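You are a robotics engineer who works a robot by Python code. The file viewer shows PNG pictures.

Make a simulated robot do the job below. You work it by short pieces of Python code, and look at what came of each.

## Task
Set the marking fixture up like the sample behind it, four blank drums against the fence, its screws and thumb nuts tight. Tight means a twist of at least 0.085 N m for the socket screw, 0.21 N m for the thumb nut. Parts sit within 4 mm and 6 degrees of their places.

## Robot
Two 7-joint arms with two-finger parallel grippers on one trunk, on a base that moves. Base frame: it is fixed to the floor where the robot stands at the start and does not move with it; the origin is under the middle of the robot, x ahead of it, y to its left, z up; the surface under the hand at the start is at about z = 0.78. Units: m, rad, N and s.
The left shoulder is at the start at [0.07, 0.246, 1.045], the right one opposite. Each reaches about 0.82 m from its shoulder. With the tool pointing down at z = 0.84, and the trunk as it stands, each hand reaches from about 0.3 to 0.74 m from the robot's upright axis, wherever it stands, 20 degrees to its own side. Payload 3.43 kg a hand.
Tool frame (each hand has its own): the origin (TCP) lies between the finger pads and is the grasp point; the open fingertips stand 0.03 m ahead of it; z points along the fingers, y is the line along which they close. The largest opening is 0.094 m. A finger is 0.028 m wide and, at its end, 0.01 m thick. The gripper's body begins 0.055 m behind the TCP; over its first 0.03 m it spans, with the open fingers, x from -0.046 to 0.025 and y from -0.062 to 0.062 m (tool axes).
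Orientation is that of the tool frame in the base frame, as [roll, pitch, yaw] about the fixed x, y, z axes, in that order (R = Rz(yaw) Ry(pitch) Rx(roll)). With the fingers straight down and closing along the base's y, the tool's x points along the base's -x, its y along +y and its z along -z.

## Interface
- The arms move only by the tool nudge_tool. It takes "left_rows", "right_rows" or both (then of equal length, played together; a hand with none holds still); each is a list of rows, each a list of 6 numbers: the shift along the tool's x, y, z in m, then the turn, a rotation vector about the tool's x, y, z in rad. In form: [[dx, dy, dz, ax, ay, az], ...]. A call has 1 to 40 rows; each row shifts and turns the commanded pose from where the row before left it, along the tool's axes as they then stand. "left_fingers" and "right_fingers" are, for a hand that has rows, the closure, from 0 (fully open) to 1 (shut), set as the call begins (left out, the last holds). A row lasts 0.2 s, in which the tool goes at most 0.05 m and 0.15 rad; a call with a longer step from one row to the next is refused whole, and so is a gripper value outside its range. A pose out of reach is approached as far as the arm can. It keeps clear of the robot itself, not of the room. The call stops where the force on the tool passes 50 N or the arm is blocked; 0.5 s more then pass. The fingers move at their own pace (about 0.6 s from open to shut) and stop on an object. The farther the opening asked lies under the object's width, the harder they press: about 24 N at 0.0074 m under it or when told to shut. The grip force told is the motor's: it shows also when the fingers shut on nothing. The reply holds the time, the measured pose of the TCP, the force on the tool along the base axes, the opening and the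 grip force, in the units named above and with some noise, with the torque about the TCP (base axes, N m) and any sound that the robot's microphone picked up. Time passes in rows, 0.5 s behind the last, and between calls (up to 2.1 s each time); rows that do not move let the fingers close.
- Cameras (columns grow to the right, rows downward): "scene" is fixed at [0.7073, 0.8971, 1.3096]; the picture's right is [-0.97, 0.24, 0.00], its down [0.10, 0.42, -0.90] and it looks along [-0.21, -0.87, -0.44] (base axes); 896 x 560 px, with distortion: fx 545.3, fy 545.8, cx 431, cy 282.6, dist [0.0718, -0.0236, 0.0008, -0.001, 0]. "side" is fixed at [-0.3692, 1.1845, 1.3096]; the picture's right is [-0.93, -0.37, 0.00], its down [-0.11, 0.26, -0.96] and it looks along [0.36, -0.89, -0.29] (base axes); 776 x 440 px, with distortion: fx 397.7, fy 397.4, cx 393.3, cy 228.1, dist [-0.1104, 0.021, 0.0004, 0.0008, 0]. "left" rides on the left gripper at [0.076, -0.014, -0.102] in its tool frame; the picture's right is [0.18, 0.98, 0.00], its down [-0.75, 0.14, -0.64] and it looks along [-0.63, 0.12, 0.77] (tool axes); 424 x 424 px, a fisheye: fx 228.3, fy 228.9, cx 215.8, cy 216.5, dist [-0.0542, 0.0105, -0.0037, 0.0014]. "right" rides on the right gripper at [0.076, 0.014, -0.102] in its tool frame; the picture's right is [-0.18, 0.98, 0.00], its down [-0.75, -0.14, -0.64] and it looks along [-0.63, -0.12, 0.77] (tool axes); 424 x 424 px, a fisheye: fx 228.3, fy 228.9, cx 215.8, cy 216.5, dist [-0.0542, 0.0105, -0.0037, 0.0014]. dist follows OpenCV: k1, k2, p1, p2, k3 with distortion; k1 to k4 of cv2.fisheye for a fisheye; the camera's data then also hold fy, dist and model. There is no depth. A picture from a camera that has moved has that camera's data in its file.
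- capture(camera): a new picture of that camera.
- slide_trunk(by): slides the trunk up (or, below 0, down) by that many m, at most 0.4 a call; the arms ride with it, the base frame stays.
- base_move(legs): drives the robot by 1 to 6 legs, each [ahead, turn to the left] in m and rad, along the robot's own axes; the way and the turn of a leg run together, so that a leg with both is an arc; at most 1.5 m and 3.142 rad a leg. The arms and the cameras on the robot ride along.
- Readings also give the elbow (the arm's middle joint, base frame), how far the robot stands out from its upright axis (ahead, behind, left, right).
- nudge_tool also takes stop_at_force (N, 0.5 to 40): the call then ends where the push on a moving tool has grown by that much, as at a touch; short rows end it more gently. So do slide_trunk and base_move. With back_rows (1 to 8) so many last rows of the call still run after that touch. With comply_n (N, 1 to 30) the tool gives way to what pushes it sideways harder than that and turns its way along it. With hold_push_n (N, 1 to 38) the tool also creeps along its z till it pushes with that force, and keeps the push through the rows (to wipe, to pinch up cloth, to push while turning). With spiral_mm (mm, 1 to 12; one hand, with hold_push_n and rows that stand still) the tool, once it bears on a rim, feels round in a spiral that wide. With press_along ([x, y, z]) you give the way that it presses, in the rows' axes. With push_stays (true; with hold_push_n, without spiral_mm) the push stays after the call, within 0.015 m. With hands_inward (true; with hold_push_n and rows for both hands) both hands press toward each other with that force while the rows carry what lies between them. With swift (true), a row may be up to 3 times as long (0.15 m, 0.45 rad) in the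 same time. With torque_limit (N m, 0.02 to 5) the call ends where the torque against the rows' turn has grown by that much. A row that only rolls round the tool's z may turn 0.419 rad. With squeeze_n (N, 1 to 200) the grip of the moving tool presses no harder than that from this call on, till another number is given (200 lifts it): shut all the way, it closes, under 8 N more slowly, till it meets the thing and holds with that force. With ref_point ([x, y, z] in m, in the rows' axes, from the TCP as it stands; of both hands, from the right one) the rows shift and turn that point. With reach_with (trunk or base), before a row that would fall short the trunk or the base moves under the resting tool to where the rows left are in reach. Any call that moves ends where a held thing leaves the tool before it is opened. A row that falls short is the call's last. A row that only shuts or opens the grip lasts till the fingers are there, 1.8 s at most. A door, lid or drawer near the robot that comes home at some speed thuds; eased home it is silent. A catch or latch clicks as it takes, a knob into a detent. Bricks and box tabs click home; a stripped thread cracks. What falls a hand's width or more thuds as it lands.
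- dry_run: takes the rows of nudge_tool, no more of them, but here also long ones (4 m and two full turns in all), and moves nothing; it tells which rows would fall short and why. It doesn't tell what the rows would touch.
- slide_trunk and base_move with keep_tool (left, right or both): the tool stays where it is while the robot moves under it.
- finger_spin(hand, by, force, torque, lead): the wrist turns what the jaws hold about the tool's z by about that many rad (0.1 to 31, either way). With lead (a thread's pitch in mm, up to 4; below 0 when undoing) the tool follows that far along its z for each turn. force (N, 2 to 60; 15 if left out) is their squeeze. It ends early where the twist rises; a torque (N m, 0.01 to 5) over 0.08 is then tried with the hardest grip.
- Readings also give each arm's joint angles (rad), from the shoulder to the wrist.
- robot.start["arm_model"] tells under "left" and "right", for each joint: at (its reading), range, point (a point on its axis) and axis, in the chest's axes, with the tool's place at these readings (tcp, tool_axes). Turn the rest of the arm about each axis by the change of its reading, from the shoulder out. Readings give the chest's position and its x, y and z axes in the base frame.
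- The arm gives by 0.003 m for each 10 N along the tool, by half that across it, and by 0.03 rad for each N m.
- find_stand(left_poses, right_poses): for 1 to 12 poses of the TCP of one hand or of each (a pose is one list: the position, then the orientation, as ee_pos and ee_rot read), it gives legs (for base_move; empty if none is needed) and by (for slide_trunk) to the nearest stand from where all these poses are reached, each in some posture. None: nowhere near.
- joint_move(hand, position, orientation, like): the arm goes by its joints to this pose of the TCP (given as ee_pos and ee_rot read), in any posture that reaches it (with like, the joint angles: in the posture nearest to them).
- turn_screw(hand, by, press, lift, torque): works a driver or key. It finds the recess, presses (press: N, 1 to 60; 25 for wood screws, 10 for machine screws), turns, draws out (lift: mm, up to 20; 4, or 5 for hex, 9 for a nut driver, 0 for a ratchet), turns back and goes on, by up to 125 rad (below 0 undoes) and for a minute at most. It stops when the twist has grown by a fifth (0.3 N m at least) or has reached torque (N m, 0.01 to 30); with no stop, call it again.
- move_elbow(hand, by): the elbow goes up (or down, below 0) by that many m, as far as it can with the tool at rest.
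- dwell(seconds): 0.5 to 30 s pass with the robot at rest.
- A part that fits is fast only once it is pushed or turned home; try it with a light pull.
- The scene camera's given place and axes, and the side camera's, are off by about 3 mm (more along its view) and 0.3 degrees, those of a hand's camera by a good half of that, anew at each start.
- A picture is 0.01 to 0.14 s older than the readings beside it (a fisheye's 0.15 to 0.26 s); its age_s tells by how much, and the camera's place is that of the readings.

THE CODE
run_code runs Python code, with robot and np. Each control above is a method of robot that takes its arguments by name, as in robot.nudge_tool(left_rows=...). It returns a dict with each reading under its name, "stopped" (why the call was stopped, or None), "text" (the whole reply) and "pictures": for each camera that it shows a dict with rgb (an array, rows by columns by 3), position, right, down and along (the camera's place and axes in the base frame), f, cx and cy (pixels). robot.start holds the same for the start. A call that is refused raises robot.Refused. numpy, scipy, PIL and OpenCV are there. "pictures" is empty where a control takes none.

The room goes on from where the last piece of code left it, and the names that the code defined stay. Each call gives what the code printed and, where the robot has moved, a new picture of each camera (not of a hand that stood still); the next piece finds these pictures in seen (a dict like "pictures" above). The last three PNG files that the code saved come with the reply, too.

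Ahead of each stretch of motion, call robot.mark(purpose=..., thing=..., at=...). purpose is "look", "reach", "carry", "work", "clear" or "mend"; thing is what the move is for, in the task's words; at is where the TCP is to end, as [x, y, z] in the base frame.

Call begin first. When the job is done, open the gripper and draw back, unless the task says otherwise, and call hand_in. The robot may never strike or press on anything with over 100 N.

Request:
begin()

```text
The code runs in /workdir/runs/start0.
time: 0.0
left_ee_pos: [0.3807, 0.4461, 1.0557]
left_ee_rot: [3.14, -0.001, -3.142]
left_ft_force: [1.2, 0.7, 0.1]
left_torque: [0.0, -0.01, -0.01]
left_width: 0.094
left_finger_force: 0.1
left_joint angles: [2.96, -0.152, -0.717, 1.864, 0.675, -1.482, -0.351]
left_elbow: [0.1464, 0.2206, 1.3204]
right_ee_pos: [0.3578, 0.0195, 1.1135]
right_ee_rot: [-3.139, 0.0, 3.139]
right_ft_force: [0.5, 0.2, -0.4]
right_torque: [0.01, -0.02, 0.0]
right_width: 0.0938
right_finger_force: 0.0
right_joint angles: [2.421, 0.284, 1.443, 1.646, 1.721, 2.012, -2.471]
right_elbow: [0.264, -0.2978, 1.2595]
trunk travel left (down, up): [-0.625, 0.215]
robot x, y, heading: [-0.0049, 0.0015, -0.001]
stands out: [0.434, 0.272, 0.508, 0.361]
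chest position: [0.0002, 0.0004, 1.0456]
chest axes: [[1.0, 0.0, -0.0001], [0.0, 1.0, -0.0001], [0.0001, 0.0001, 1.0]]
at 0 s; pictures: scene, right, left, side
```

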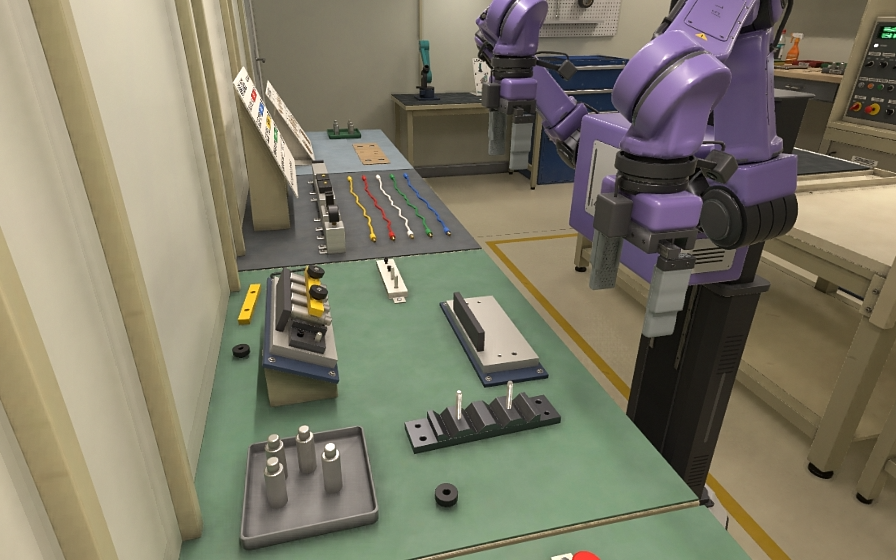

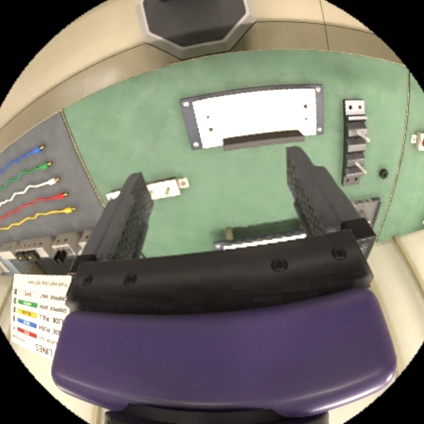

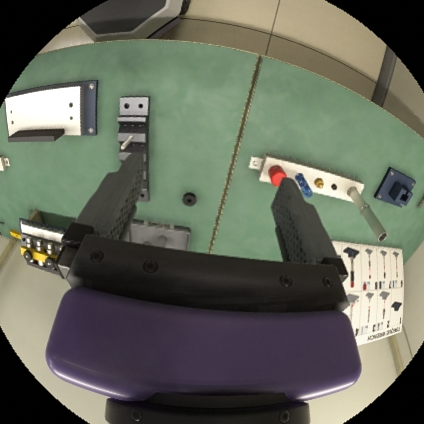

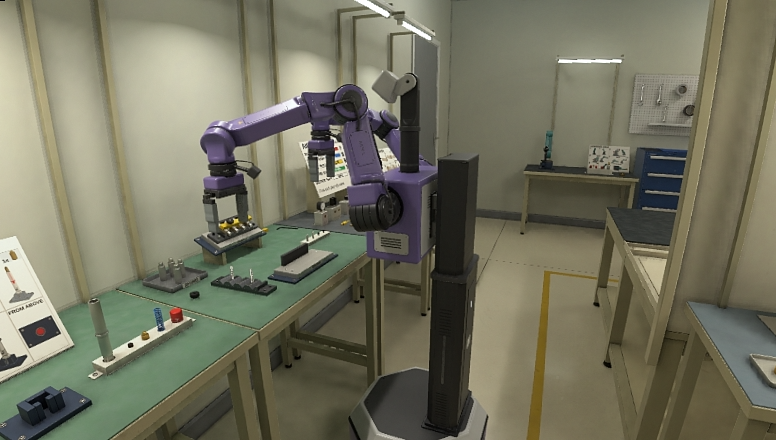

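```python
import numpy as np, cv2, json
from PIL import Image
S=robot.start
print(S.keys())
for k,v in S.items():
    if k not in('pictures','text'): print(k,v)
for k,p in S['pictures'].items():
    print(k,{a:(b if a!='rgb' else b.shape) for a,b in p.items()})
def crop(p,box,sc,name):
    im=Image.fromarray(p['rgb'] if isinstance(p,dict) else p).crop(box)
    im=im.resize((im.width*sc,im.height*sc),Image.BICUBIC); im.save(name)
crop(S['pictures']['scene'],(220,240,440,420),5,'a.png')
crop(S['pictures']['scene'],(360,240,580,460),5,'b.png')
crop(S['pictures']['scene'],(220,380,480,560),5,'c.png')
```

```text
dict_keys(['stopped', 'text', 'time', 'left_ee_pos', 'left_ee_rot', 'left_ft_force', 'left_torque', 'left_width', 'left_finger_force', 'left_joint angles', 'left_elbow', 'right_ee_pos', 'right_ee_rot', 'right_ft_force', 'right_torque', 'right_width', 'right_finger_force', 'right_joint angles', 'right_elbow', 'trunk travel left (down, up)', 'robot x, y, heading', 'stands out', 'chest position', 'chest axes', 'pictures', 'arm_model'])
stopped None
time 0.0
left_ee_pos [0.3807, 0.4461, 1.0557]
left_ee_rot [3.14, -0.001, -3.142]
left_ft_force [1.2, 0.7, 0.1]
left_torque [0.0, -0.01, -0.01]
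left_width 0.094
left_finger_force 0.1
left_joint angles [2.96, -0.152, -0.717, 1.864, 0.675, -1.482, -0.351]
left_elbow [0.1464, 0.2206, 1.3204]
right_ee_pos [0.3578, 0.0195, 1.1135]
right_ee_rot [-3.139, 0.0, 3.139]
right_ft_force [0.5, 0.2, -0.4]
right_torque [0.01, -0.02, 0.0]
right_width 0.0938
right_finger_force 0.0
right_joint angles [2.421, 0.284, 1.443, 1.646, 1.721, 2.012, -2.471]
right_elbow [0.264, -0.2978, 1.2595]
trunk travel left (down, up) [-0.625, 0.215]
robot x, y, heading [-0.0049, 0.0015, -0.001]
stands out [0.434, 0.272, 0.508, 0.361]
chest position [0.0002, 0.0004, 1.0456]
chest axes [[1.0, 0.0, -0.0001], [0.0, 1.0, -0.0001], [0.0001, 0.0001, 1.0]]
arm_model {'left': {'at': [2.96008, -0.15202, -0.71785, 1.86314, 0.67544, -1.48178, -0.35011], 'range': [[-1.15192, 2.96706], [-0.40143, 2.56563], [-2.56563, 2.56563], [0.03491, 2.51327], [-2.86234, 2.86234], [-2.86234, 2.86234], [-3.00197, 3.00197]], 'point': [[0.0699, 0.177, 0.0001], [0.0699, 0.2462, 0.0001], [0.0854, 0.233, 0.0845], [0.144, 0.2216, 0.2805], [0.2278, 0.2941, 0.2739], [0.3814, 0.4457, 0.2019], [0.3815, 0.4457, 0.1469]], 'axis': [[0.0, -1.0, -0.0001], [-0.9836, 0.0, 0.1804], [-0.1783, 0.1516, -0.9722], [-0.6264, 0.7445, 0.231], [-0.6752, -0.6663, 0.3164], [0.2965, -0.8135, 0.5003], [-0.0006, -0.0001, 1.0]], 'slides': [False, False, False, False, False, False, False], 'tcp': [0.3815, 0.4457, 0.0119], 'tool_axes': [[-1.0, 0.0003, -0.0006], [0.0003, 1.0, 0.0], [0.0006, 0.0001, -1.0]]}, 'right': {'at': [2.42095, 0.28484, 1.44374, 1.64585, 1.7202, 2.01271, -2.47174], 'range': [[-1.15192, 2.96706], [-0.40143, 2.56563], [-2.56563, 2.56563], [0.03491, 2.51327], [-2.86234, 2.86234], [-2.86234, 2.86234], [-3.00197, 3.00197]], 'point': [[0.0699, -0.1772, 0.0001], [0.0699, -0.2464, 0.0001], [0.1249,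 -0.2708, 0.0627], [0.2615, -0.2995, 0.2126], [0.3056, -0.2019, 0.2418], [0.3581, 0.0188, 0.2581], [0.3582, 0.0189, 0.2031]], 'axis': [[0.0, -1.0, -0.0001], [0.7514, 0.0001, -0.6598], [0.6332, -0.2811, 0.7211], [-0.7219, 0.1216, 0.6813], [0.2309, 0.9703, 0.0715], [-0.5362, 0.6799, -0.5003], [0.001, 0.0007, -1.0]], 'slides': [False, False, False, False, False, False, False], 'tcp': [0.3583, 0.0189, 0.0681], 'tool_axes': [[-1.0, 0.0015, -0.001], [0.0015, 1.0, 0.0007], [0.001, 0.0007, -1.0]]}}
scene {'position': array([0.7073, 0.8971, 1.3096]), 'right': array([-0.9713,  0.2378,  0.    ]), 'down': array([ 0.1036,  0.4231, -0.9002]), 'along': array([-0.2141, -0.8743, -0.4356]), 'f': 545.3, 'cx': 431.0, 'cy': 282.6, 'fy': 545.8, 'dist': array([ 0.0718, -0.0236,  0.0008, -0.001 ,  0.    ]), 'model': 'radial', 'age_s': 0.021, 'rgb': (560, 896, 3)}
right {'position': array([0.2827, 0.0338, 1.2159]), 'right': array([ 1.870e-01,  9.823e-01, -2.000e-04]), 'down': array([ 0.753 , -0.1433,  0.6422]), 'along': array([ 0.6309, -0.1202, -0.7665]), 'f': 228.3, 'cx': 215.8, 'cy': 216.5, 'fy': 228.9, 'dist': array([-0.0542,  0.0105, -0.0037,  0.0014]), 'model': 'fisheye', 'age_s': 0.226, 'rgb': (424, 424, 3)}
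left {'position': array([0.3059, 0.4328, 1.1584]), 'right': array([-0.1831,  0.9831,  0.    ]), 'down': array([0.7531, 0.1403, 0.6428]), 'along': array([ 0.632 ,  0.1177, -0.7661]), 'f': 228.3, 'cx': 215.8, 'cy': 216.5, 'fy': 228.9, 'dist': array([-0.0542,  0.0105, -0.0037,  0.0014]), 'model': 'fisheye', 'age_s': 0.195, 'rgb': (424, 424, 3)}
side {'position': array([-0.3692,  1.1845,  1.3096]), 'right': array([-0.9271, -0.3748,  0.    ]), 'down': array([-0.1069,  0.2646, -0.9584]), 'along': array([ 0.3592, -0.8886, -0.2854]), 'f': 397.7, 'cx': 393.3, 'cy': 228.1, 'fy': 397.4, 'dist': array([-0.1104,  0.021 ,  0.0004,  0.0008,  0.    ]), 'model': 'radial', 'age_s': 0.016, 'rgb': (440, 776, 3)}
at 0 s; pictures: a.png, b.png, c.png
```

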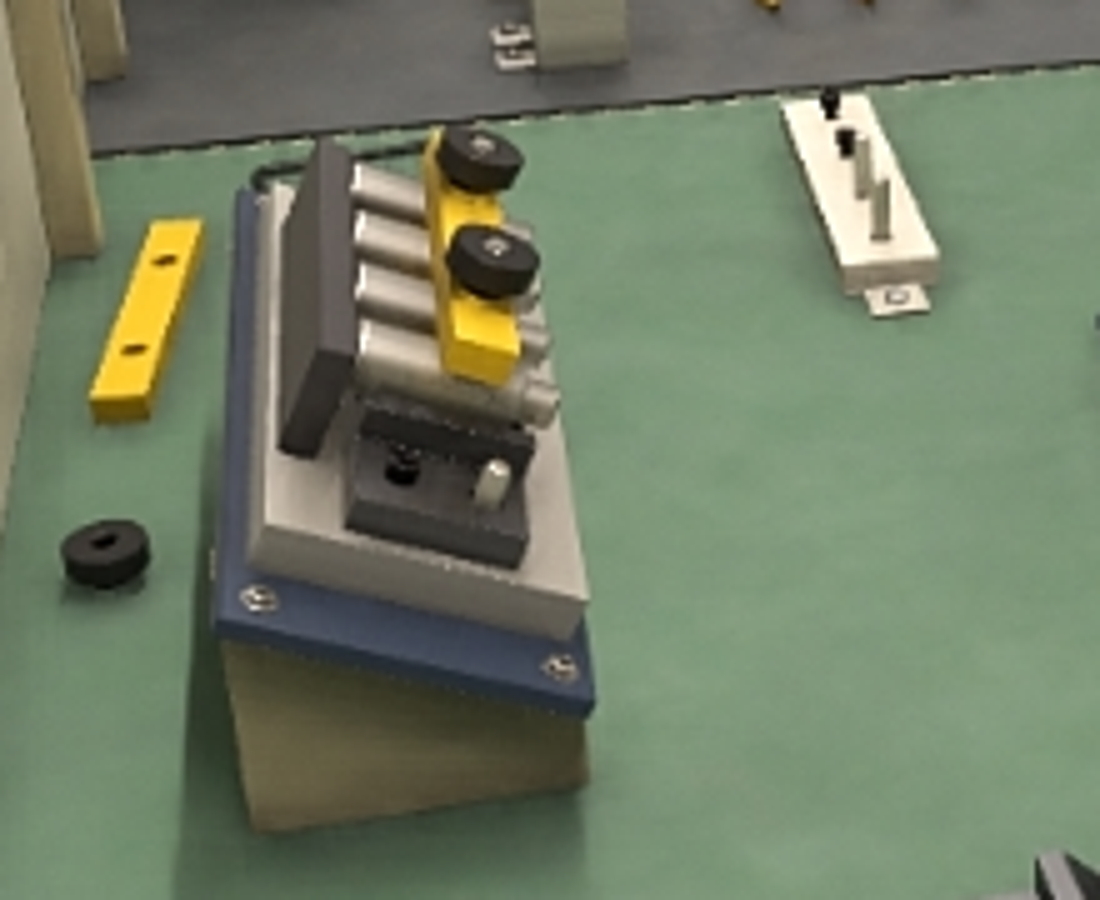

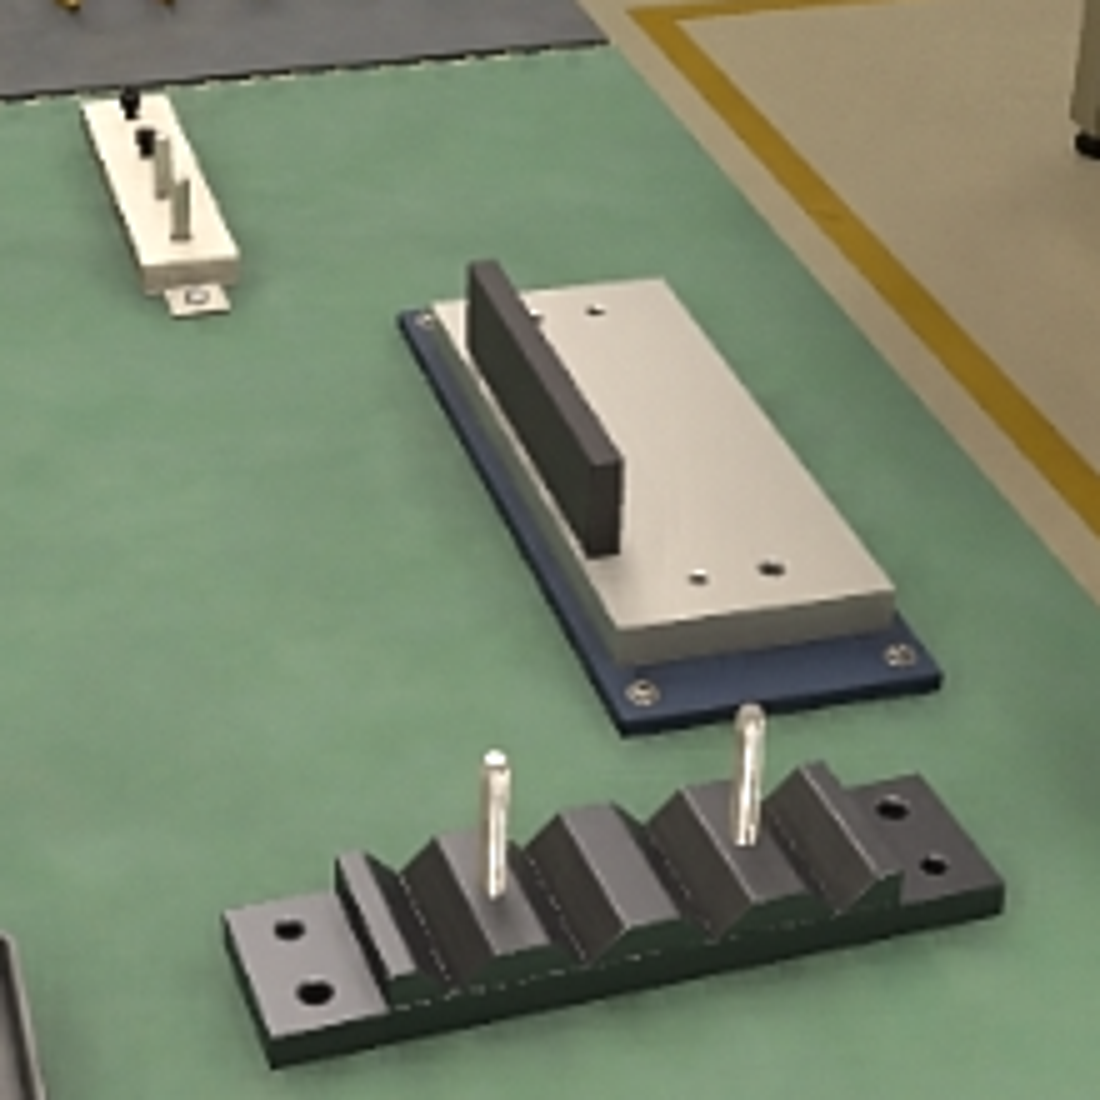

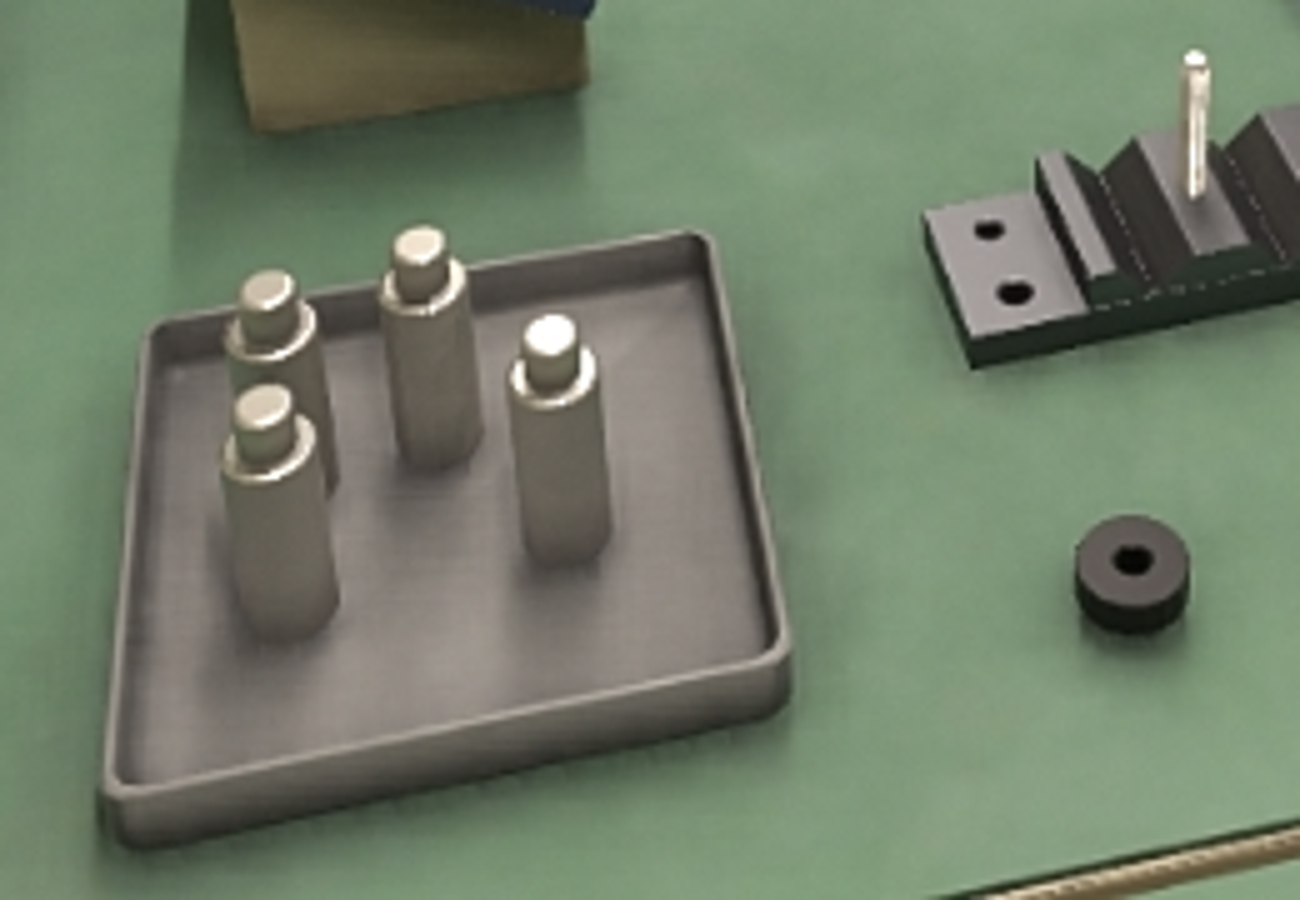

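```python
from scipy.spatial.transform import Rotation as Rot
from scipy.optimize import least_squares
def Kof(p): return np.array([[p['f'],0,p['cx']],[0,p['fy'],p['cy']],[0,0,1.]])
def Rof(p): return np.array([p['right'],p['down'],p['along']]).T
def ray(p,uv):
    uv=np.array(uv,float).reshape(-1,1,2)
    if p['model']=='fisheye': n=cv2.fisheye.undistortPoints(uv,Kof(p),np.array(p['dist'],float))
    else: n=cv2.undistortPoints(uv,Kof(p),np.array(p['dist'],float))
    n=n.reshape(-1,2); d=np.c_[n,np.ones(len(n))]@Rof(p).T
    return d/np.linalg.norm(d,axis=1)[:,None]
def onz(p,uv,z):
    d=ray(p,uv); o=np.array(p['position']); t=(z-o[2])/d[:,2]
    r=o+d*t[:,None]
    return r[0] if len(r)==1 else r
def proj(p,X):
    X=np.array(X,float).reshape(-1,3); c=(X-np.array(p['position']))@Rof(p)
    if p['model']=='fisheye':
        r=np.hypot(c[:,0],c[:,1])+1e-12; th=np.arctan2(r,c[:,2]); k=p['dist']
        td=th*(1+k[0]*th**2+k[1]*th**4+k[2]*th**6+k[3]*th**8)
        u=np.c_[p['cx']+p['f']*td*c[:,0]/r,p['cy']+p['fy']*td*c[:,1]/r]
    else:
        u=cv2.projectPoints(c,np.zeros(3),np.zeros(3),Kof(p),np.array(p['dist'],float))[0].reshape(-1,2)
    return u[0] if len(u)==1 else u
def tri(obs):
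    A=np.zeros((3,3));b=np.zeros(3)
    for p,uv in obs:
        d=ray(p,uv)[0];M=np.eye(3)-np.outer(d,d);A+=M;b+=M@np.array(p['position'])
    X=np.linalg.solve(A,b)
    return X,[np.round(proj(p,X)-np.array(uv),1) for p,uv in obs]
def zoom(p,box,sc,name,pts=None,step=10,gam=1.0):
    rgb=p['rgb'] if isinstance(p,dict) else p
    x0,y0,x1,y1=box
    a=rgb[y0:y1,x0:x1].astype(np.float32)
    if gam!=1: a=255*(a/255)**gam
    a=cv2.resize(a,None,fx=sc,fy=sc,interpolation=cv2.INTER_CUBIC).clip(0,255).astype(np.uint8)
    a=np.ascontiguousarray(a)
    for x in range((x0//step+1)*step,x1,step):
        X=int((x-x0+.5)*sc); cv2.line(a,(X,0),(X,8),(255,0,0),1); cv2.putText(a,str(x),(X-12,20),0,0.35,(255,0,0),1)
    for y in range((y0//step+1)*step,y1,step):
        Y=int((y-y0+.5)*sc); cv2.line(a,(0,Y),(8,Y),(255,0,0),1); cv2.putText(a,str(y),(10,Y+4),0,0.35,(255,0,0),1)
    if pts is not None:
        for u in np.array(pts).reshape(-1,2):
            cv2.circle(a,(int((u[0]-x0+.5)*sc),int((u[1]-y0+.5)*sc)),2,(255,0,255),-1)
    Image.fromarray(a).save(name)
P0=S['pictures']
def stack(cam,n=8):
    ims=[robot.capture(camera=cam) for i in range(n)]
    ps=[r['pictures'][cam] for r in ims]
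    p=dict(ps[-1]); p['rgb']=np.mean([q['rgb'].astype(np.float32) for q in ps],0)
    for k in('position','right','down','along'): p[k]=np.mean([q[k] for q in ps],0)
    return p
sc0=stack('scene'); sd0=stack('side'); l0=stack('left'); r0=stack('right')
zoom(sd0,(130,190,350,310),6,'a.png')
zoom(r0,(90,70,400,270),4,'b.png')
zoom(l0,(0,70,220,290),5,'c.png')
```

```text
at 0 s; pictures: a.png, b.png, c.png
```

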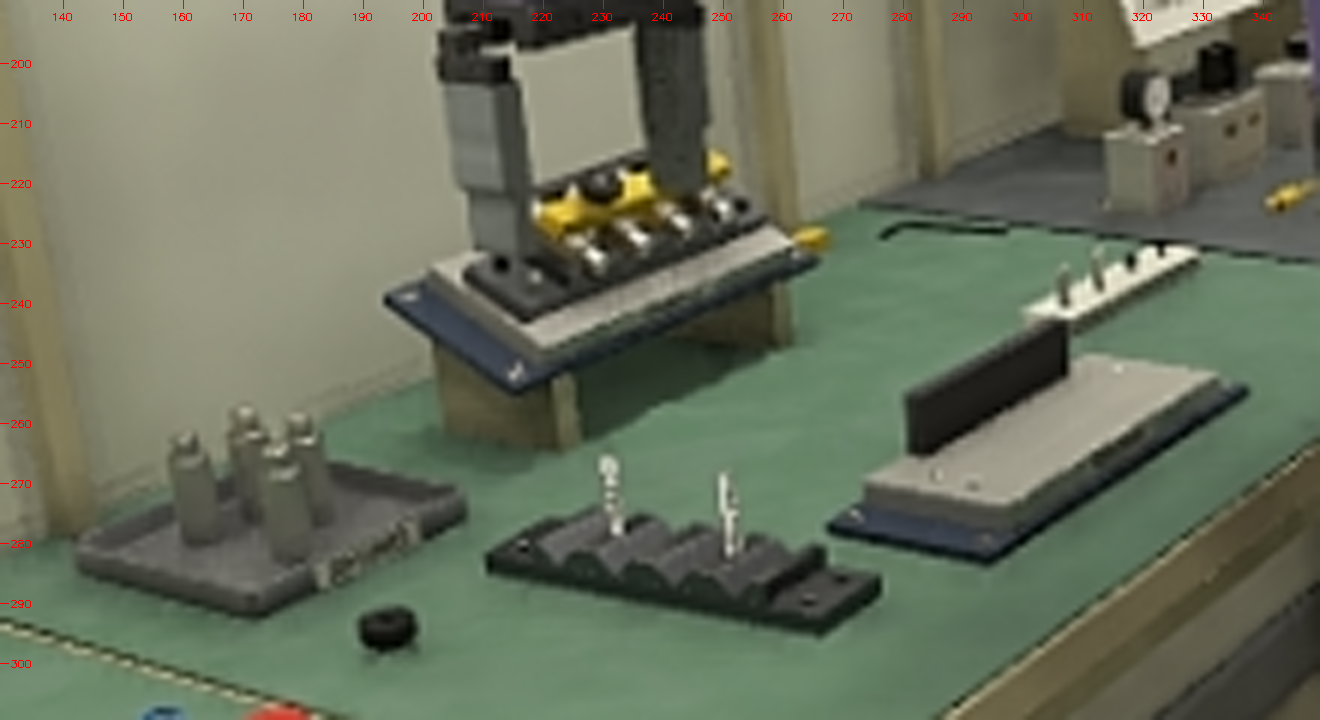

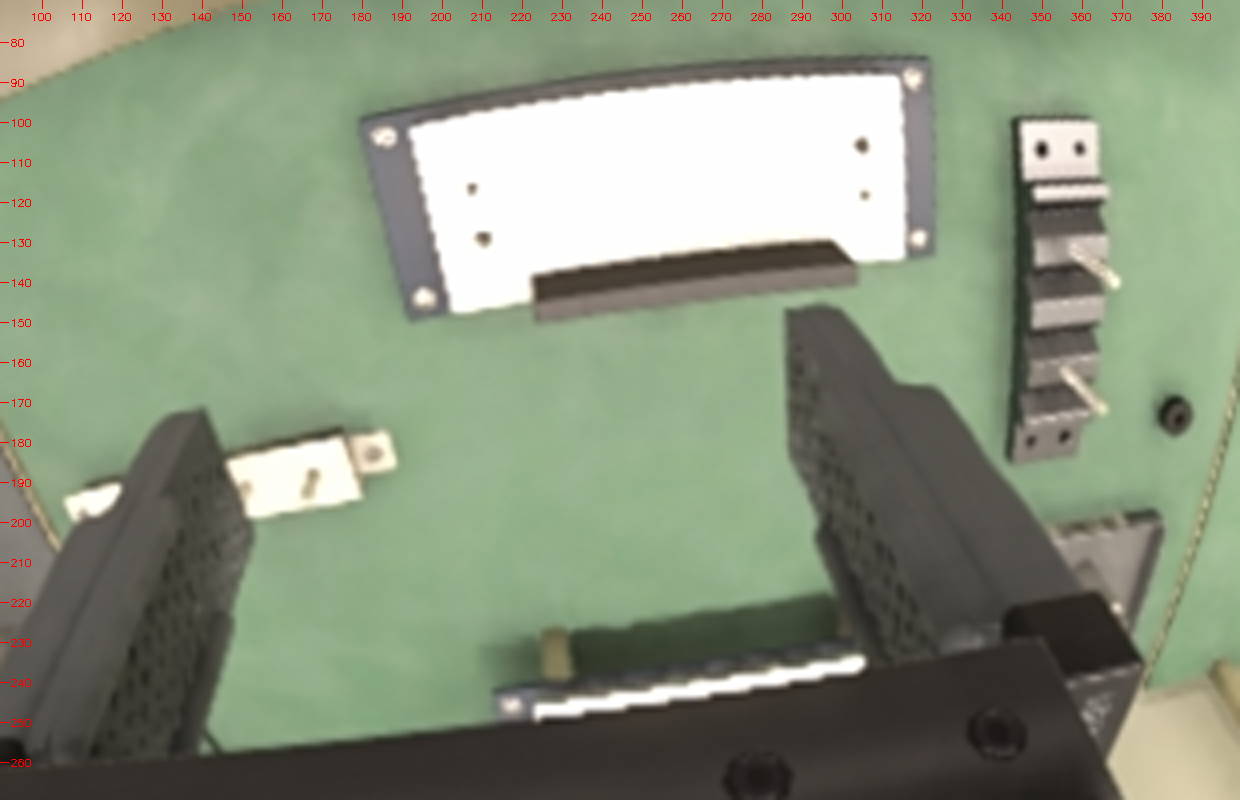

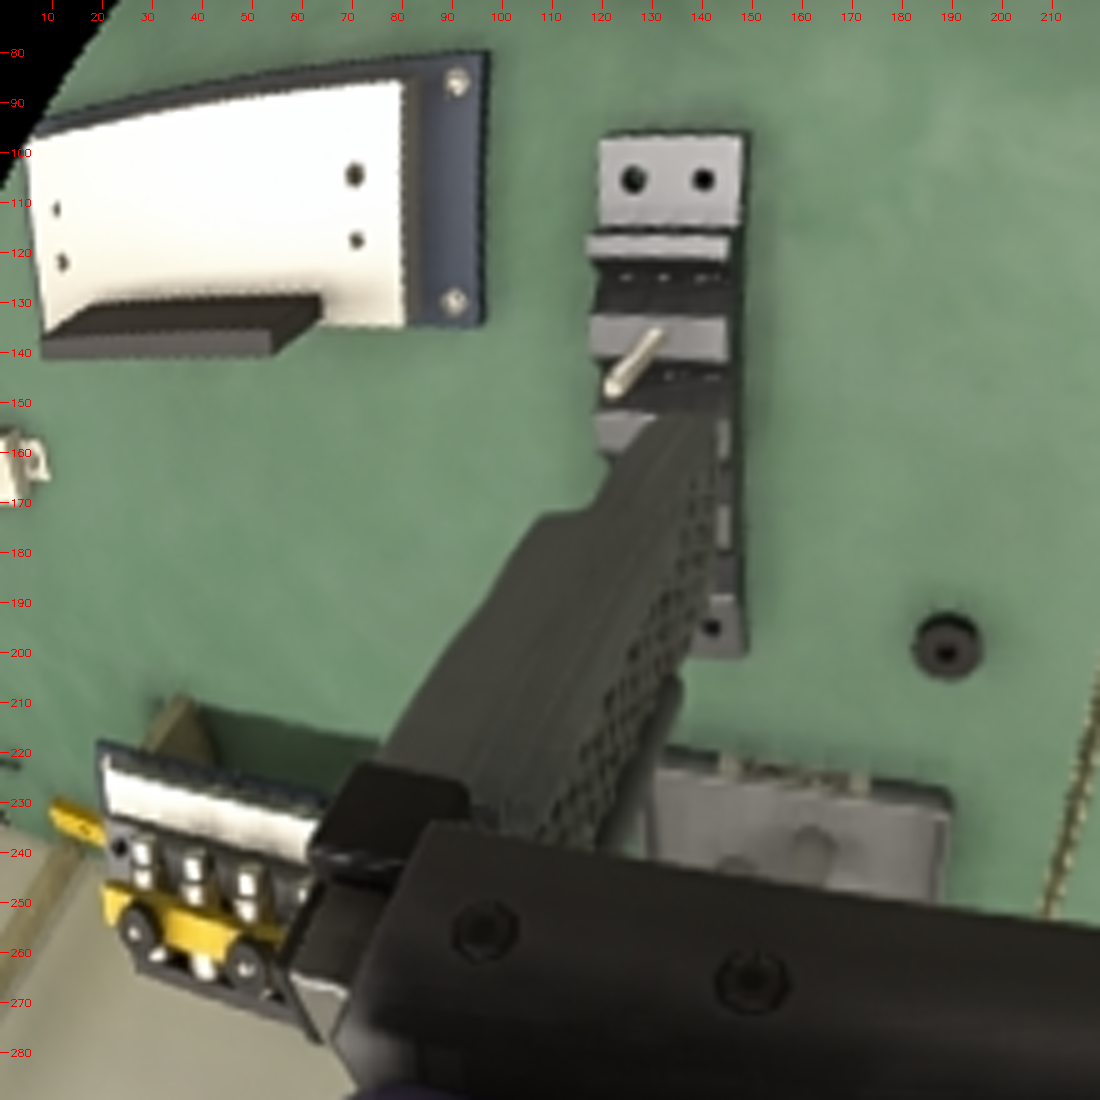

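```python
sc0=stack('scene',16)
zoom(sc0,(395,370,570,460),7,'a.png',gam=0.7)
zoom(sc0,(430,280,560,395),9,'b.png')
zoom(sc0,(225,255,345,390),9,'c.png',gam=0.7)
```

```text
at 0 s; pictures: a.png, b.png, c.png
```

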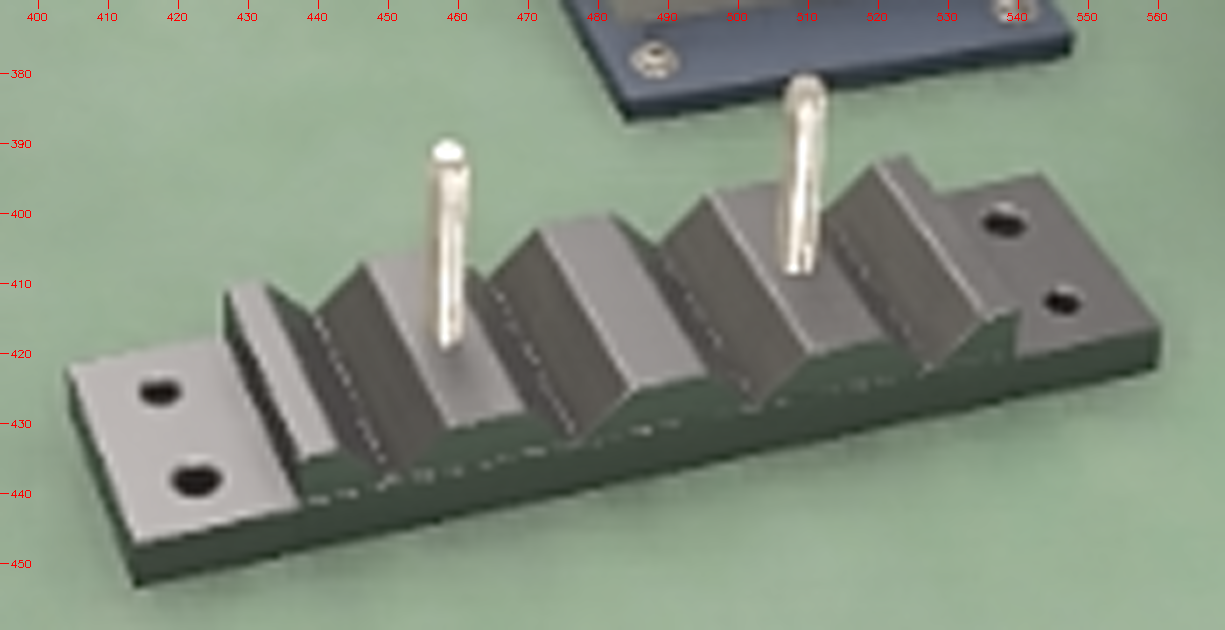

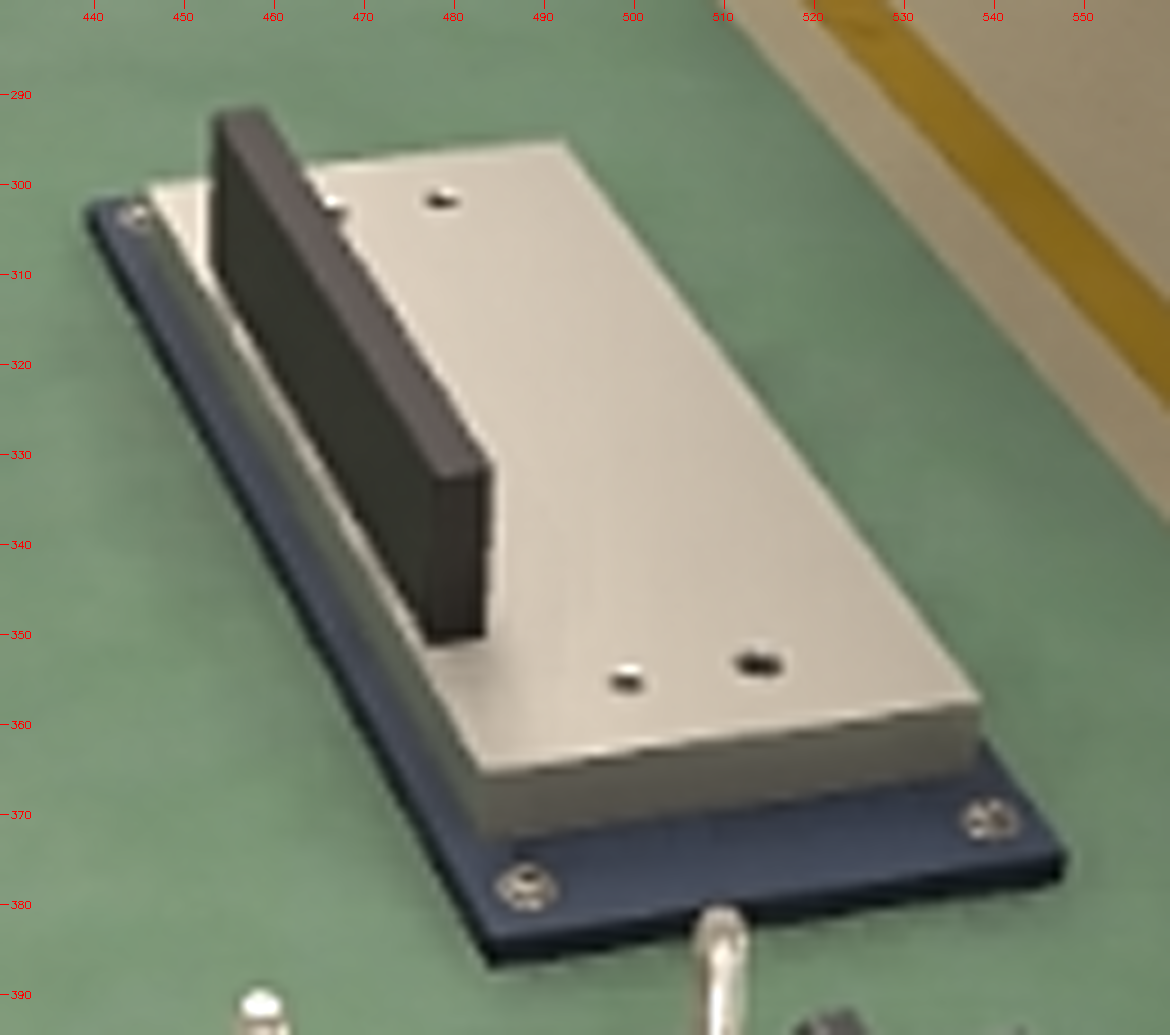

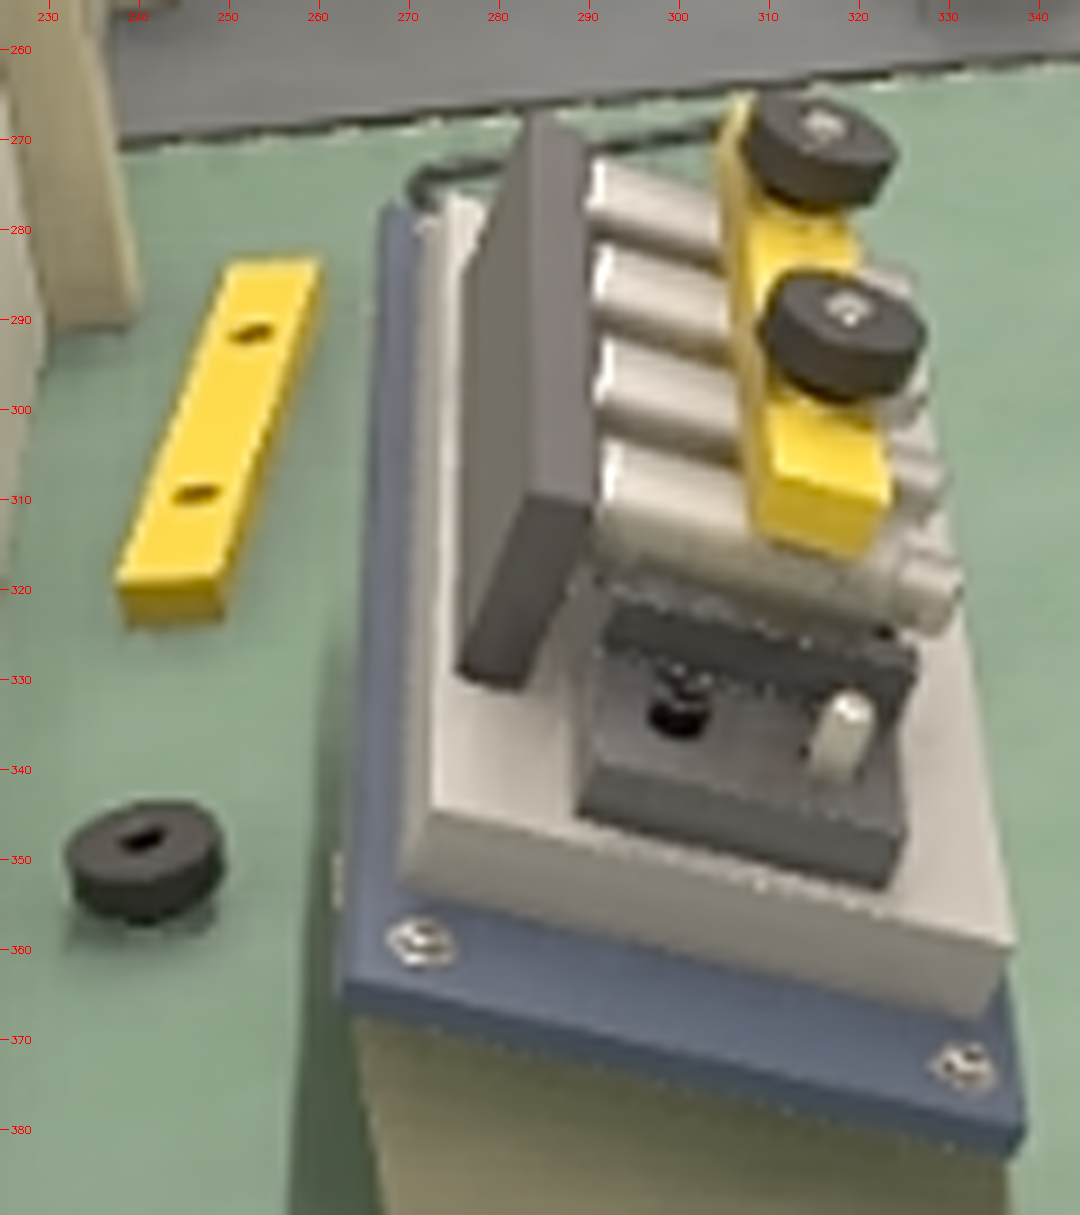

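```python
cams={'sc':sc0,'sd':sd0,'l':l0,'r':r0}
F={
'H1':{'sc':(513.7,353.2),'r':(305.0,105.75),'l':(70.5,104.3),'sd':(291.5,270.3)},
'H2':{'sc':(499.2,355.0),'r':(305.75,118.25),'l':(70.9,117.5)},
'H3':{'sc':(478.5,301.6),'r':(207.5,116.5),'l':(10.7,111.3)},
'H4':{'sc':(466,303),'r':(210.5,129),'l':(11.9,121.9)},
'B1':{'sc':(539.5,370.6),'r':(317.75,88.75),'l':(90.9,85.9),'sd':(294,279.7)},
'B2':{'sc':(488.1,377.9),'r':(319,129),'l':(90.3,129.7),'sd':(272,275.5)},
'B4':{'sc':(444.3,303.2),'r':(195.5,144)},
'V1':{'sc':(537.9,401.2),'r':(350,106.75),'l':(126.3,105.3),'sd':(269.5,286)},
'V2':{'sc':(546.2,412.5),'r':(359.25,106.5),'l':(140.3,105.3),'sd':(264,289.7)},
'V3':{'sc':(417.2,425.5),'r':(347,179.75)},
'V4':{'sc':(422.5,438.1),'r':(355.5,178.75),'l':(141.7,194.9)},
'S1':{'sc':(509.6,382.1),'r':(368,140),'l':(122.1,146.9),'sd':(250.2,269.2)},
'S2':{'sc':(458.5,391.2),'r':(365,171.75),'sd':(230.8,266.7)},
'N1':{'sc':(445.9,491.3),'l':(188.9,200.1),'r':(384,173.5)},
'Rk':{'sc':(398.8,298.8),'r':(182.9,182.9)},
'SB1':{'sc':(331.7,372.9),'sd':(215.3,251.5)},
'SB2':{'sc':(271.3,359.1),'sd':(197,239)},
'SN1':{'sc':(318.7,288.7),'l':(49,263.3)},
'SN2':{'sc':(316,268.2),'l':(26.7,255.9)},
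'Y2':{'sc':(252.4,291.5),'l':(16.5,235.5)},
}
def adj(p,d):
    q=dict(p); R=Rot.from_rotvec(d[3:6]).as_matrix()@Rof(p)
    q['position']=np.array(p['position'])+d[:3]; q['right'],q['down'],q['along']=R.T
    return q
def bundle(cams,F,sig=0.4):
    names=list(F); cn=list(cams)
    X0=np.array([tri([(cams[c],u) for c,u in F[n].items()])[0] for n in names])
    def res(x):
        D=x[:6*len(cn)].reshape(-1,6);X=x[6*len(cn):].reshape(-1,3);r=[]
        cs={c:adj(cams[c],D[i]) for i,c in enumerate(cn)}
        for i,c in enumerate(cn):
            k=1 if c in('sc','sd') else 0.6
            r+=list(D[i,:3]/(0.003*k))+list(D[i,3:]/(0.005*k))
        for j,n in enumerate(names):
            for c,u in F[n].items(): r+=list((proj(cs[c],X[j])-u)/sig)
        return np.array(r)
    s=least_squares(res,np.r_[np.zeros(6*len(cn)),X0.ravel()],loss='soft_l1',x_scale=0.003)
    D=s.x[:6*len(cn)].reshape(-1,6);X=s.x[6*len(cn):].reshape(-1,3)
    return {c:D[i] for i,c in enumerate(cn)},dict(zip(names,X))
D,X=bundle(cams,F)
np.set_printoptions(precision=4,suppress=True,linewidth=160)
C={c:adj(cams[c],D[c]) for c in cams}
for c in D: print(c,D[c])
for n in X: print(n,X[n],[ (c,np.round(proj(C[c],X[n])-u,1)) for c,u in F[n].items()])
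zoom(sc0,(365,250,420,310),16,'a.png',step=5)
zoom(sd0,(265,215,340,255),16,'b.png',step=5)
zoom(sc0,(250,415,360,520),10,'c.png')
```

```text
sc [ 0.0014 -0.0034 -0.0025  0.0056  0.0017 -0.003 ]
sd [-0.0011  0.     -0.0002  0.0025 -0.0013 -0.0056]
l [-0.0028  0.0012  0.0016 -0.0015  0.0003  0.001 ]
r [ 0.0023 -0.0002 -0.0005 -0.0006 -0.0014  0.0004]
H1 [0.3897 0.1851 0.8021] [('sc', array([0. , 0.1])), ('r', array([ 0., -0.])), ('l', array([0. , 0.2])), ('sd', array([ 0.4, -0.1]))]
H2 [0.4155 0.1852 0.8027] [('sc', array([-0.1,  0. ])), ('r', array([ 0.1, -0.1])), ('l', array([-0.1,  0. ]))]
H3 [ 0.389  -0.0019  0.8022] [('sc', array([-0., -0.])), ('r', array([-0., -0.])), ('l', array([ 0.1, -0. ]))]
H4 [ 0.4147 -0.0014  0.8025] [('sc', array([ 0., -0.])), ('r', array([-0.,  0.])), ('l', array([ 0., -0.]))]
B1 [0.3583 0.2212 0.7871] [('sc', array([0.1, 0. ])), ('r', array([0. , 0.3])), ('l', array([-0.3, -0.3])), ('sd', array([-0.3,  0.2]))]
B2 [0.4461 0.2205 0.7871] [('sc', array([ 0.1, -0. ])), ('r', array([-0.1, -0. ])), ('l', array([-0.1,  0.1])), ('sd', array([-0.1,  0.2]))]
B4 [ 0.4471 -0.0392  0.786 ] [('sc', array([0.5, 0.2])), ('r', array([-0.1,  0.7]))]
V1 [0.3953 0.2969 0.7907] [('sc', array([ 0. , -0.1])), ('r', array([0., 0.])), ('l', array([-0.,  0.])), ('sd', array([-0. ,  0.3]))]
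V2 [0.3941 0.3228 0.7903] [('sc', array([-0.1, -0.1])), ('r', array([0.1, 0.1])), ('l', array([0.1, 0. ])), ('sd', array([0.4, 0.1]))]
V3 [0.5811 0.3052 0.7893] [('sc', array([-0., -0.])), ('r', array([ 0. , -0.1]))]
V4 [0.5798 0.3315 0.7896] [('sc', array([-0.2, -0.2])), ('r', array([-0. , -0.4])), ('l', array([ 0.3, -0. ]))]
S1 [0.4501 0.3126 0.8458] [('sc', array([-0.1, -0.1])), ('r', array([-0.1, -0.2])), ('l', array([ 0.2, -0. ])), ('sd', array([-0. , -0.3]))]
S2 [0.5255 0.3163 0.8461] [('sc', array([-0. ,  0.1])), ('r', array([-0. , -0.2])), ('sd', array([-0.1, -1. ]))]
N1 [0.5736 0.4296 0.7922] [('sc', array([-0., -0.])), ('l', array([ 0. , -0.3])), ('r', array([0.1, 0.5]))]
Rk [ 0.5323 -0.0885  0.7819] [('sc', array([-0.1, -0.1])), ('r', array([ 0. , -0.2]))]
SB1 [0.6892 0.2212 0.8386] [('sc', array([ 0. , -0.1])), ('sd', array([-0.1,  0.1]))]
SB2 [0.7687 0.2238 0.8772] [('sc', array([-0. ,  0.1])), ('sd', array([ 0.1, -0.2]))]
SN1 [0.6944 0.1293 0.9307] [('sc', array([0. , 0.1])), ('l', array([-0.2,  0.2]))]
SN2 [0.6941 0.0524 0.9308] [('sc', array([0. , 0.1])), ('l', array([-0.2,  0.1]))]
Y2 [ 0.8218 -0.1767  0.7898] [('sc', array([-0., -0.])), ('l', array([ 0., -0.]))]
at 0 s; pictures: a.png, b.png, c.png
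```

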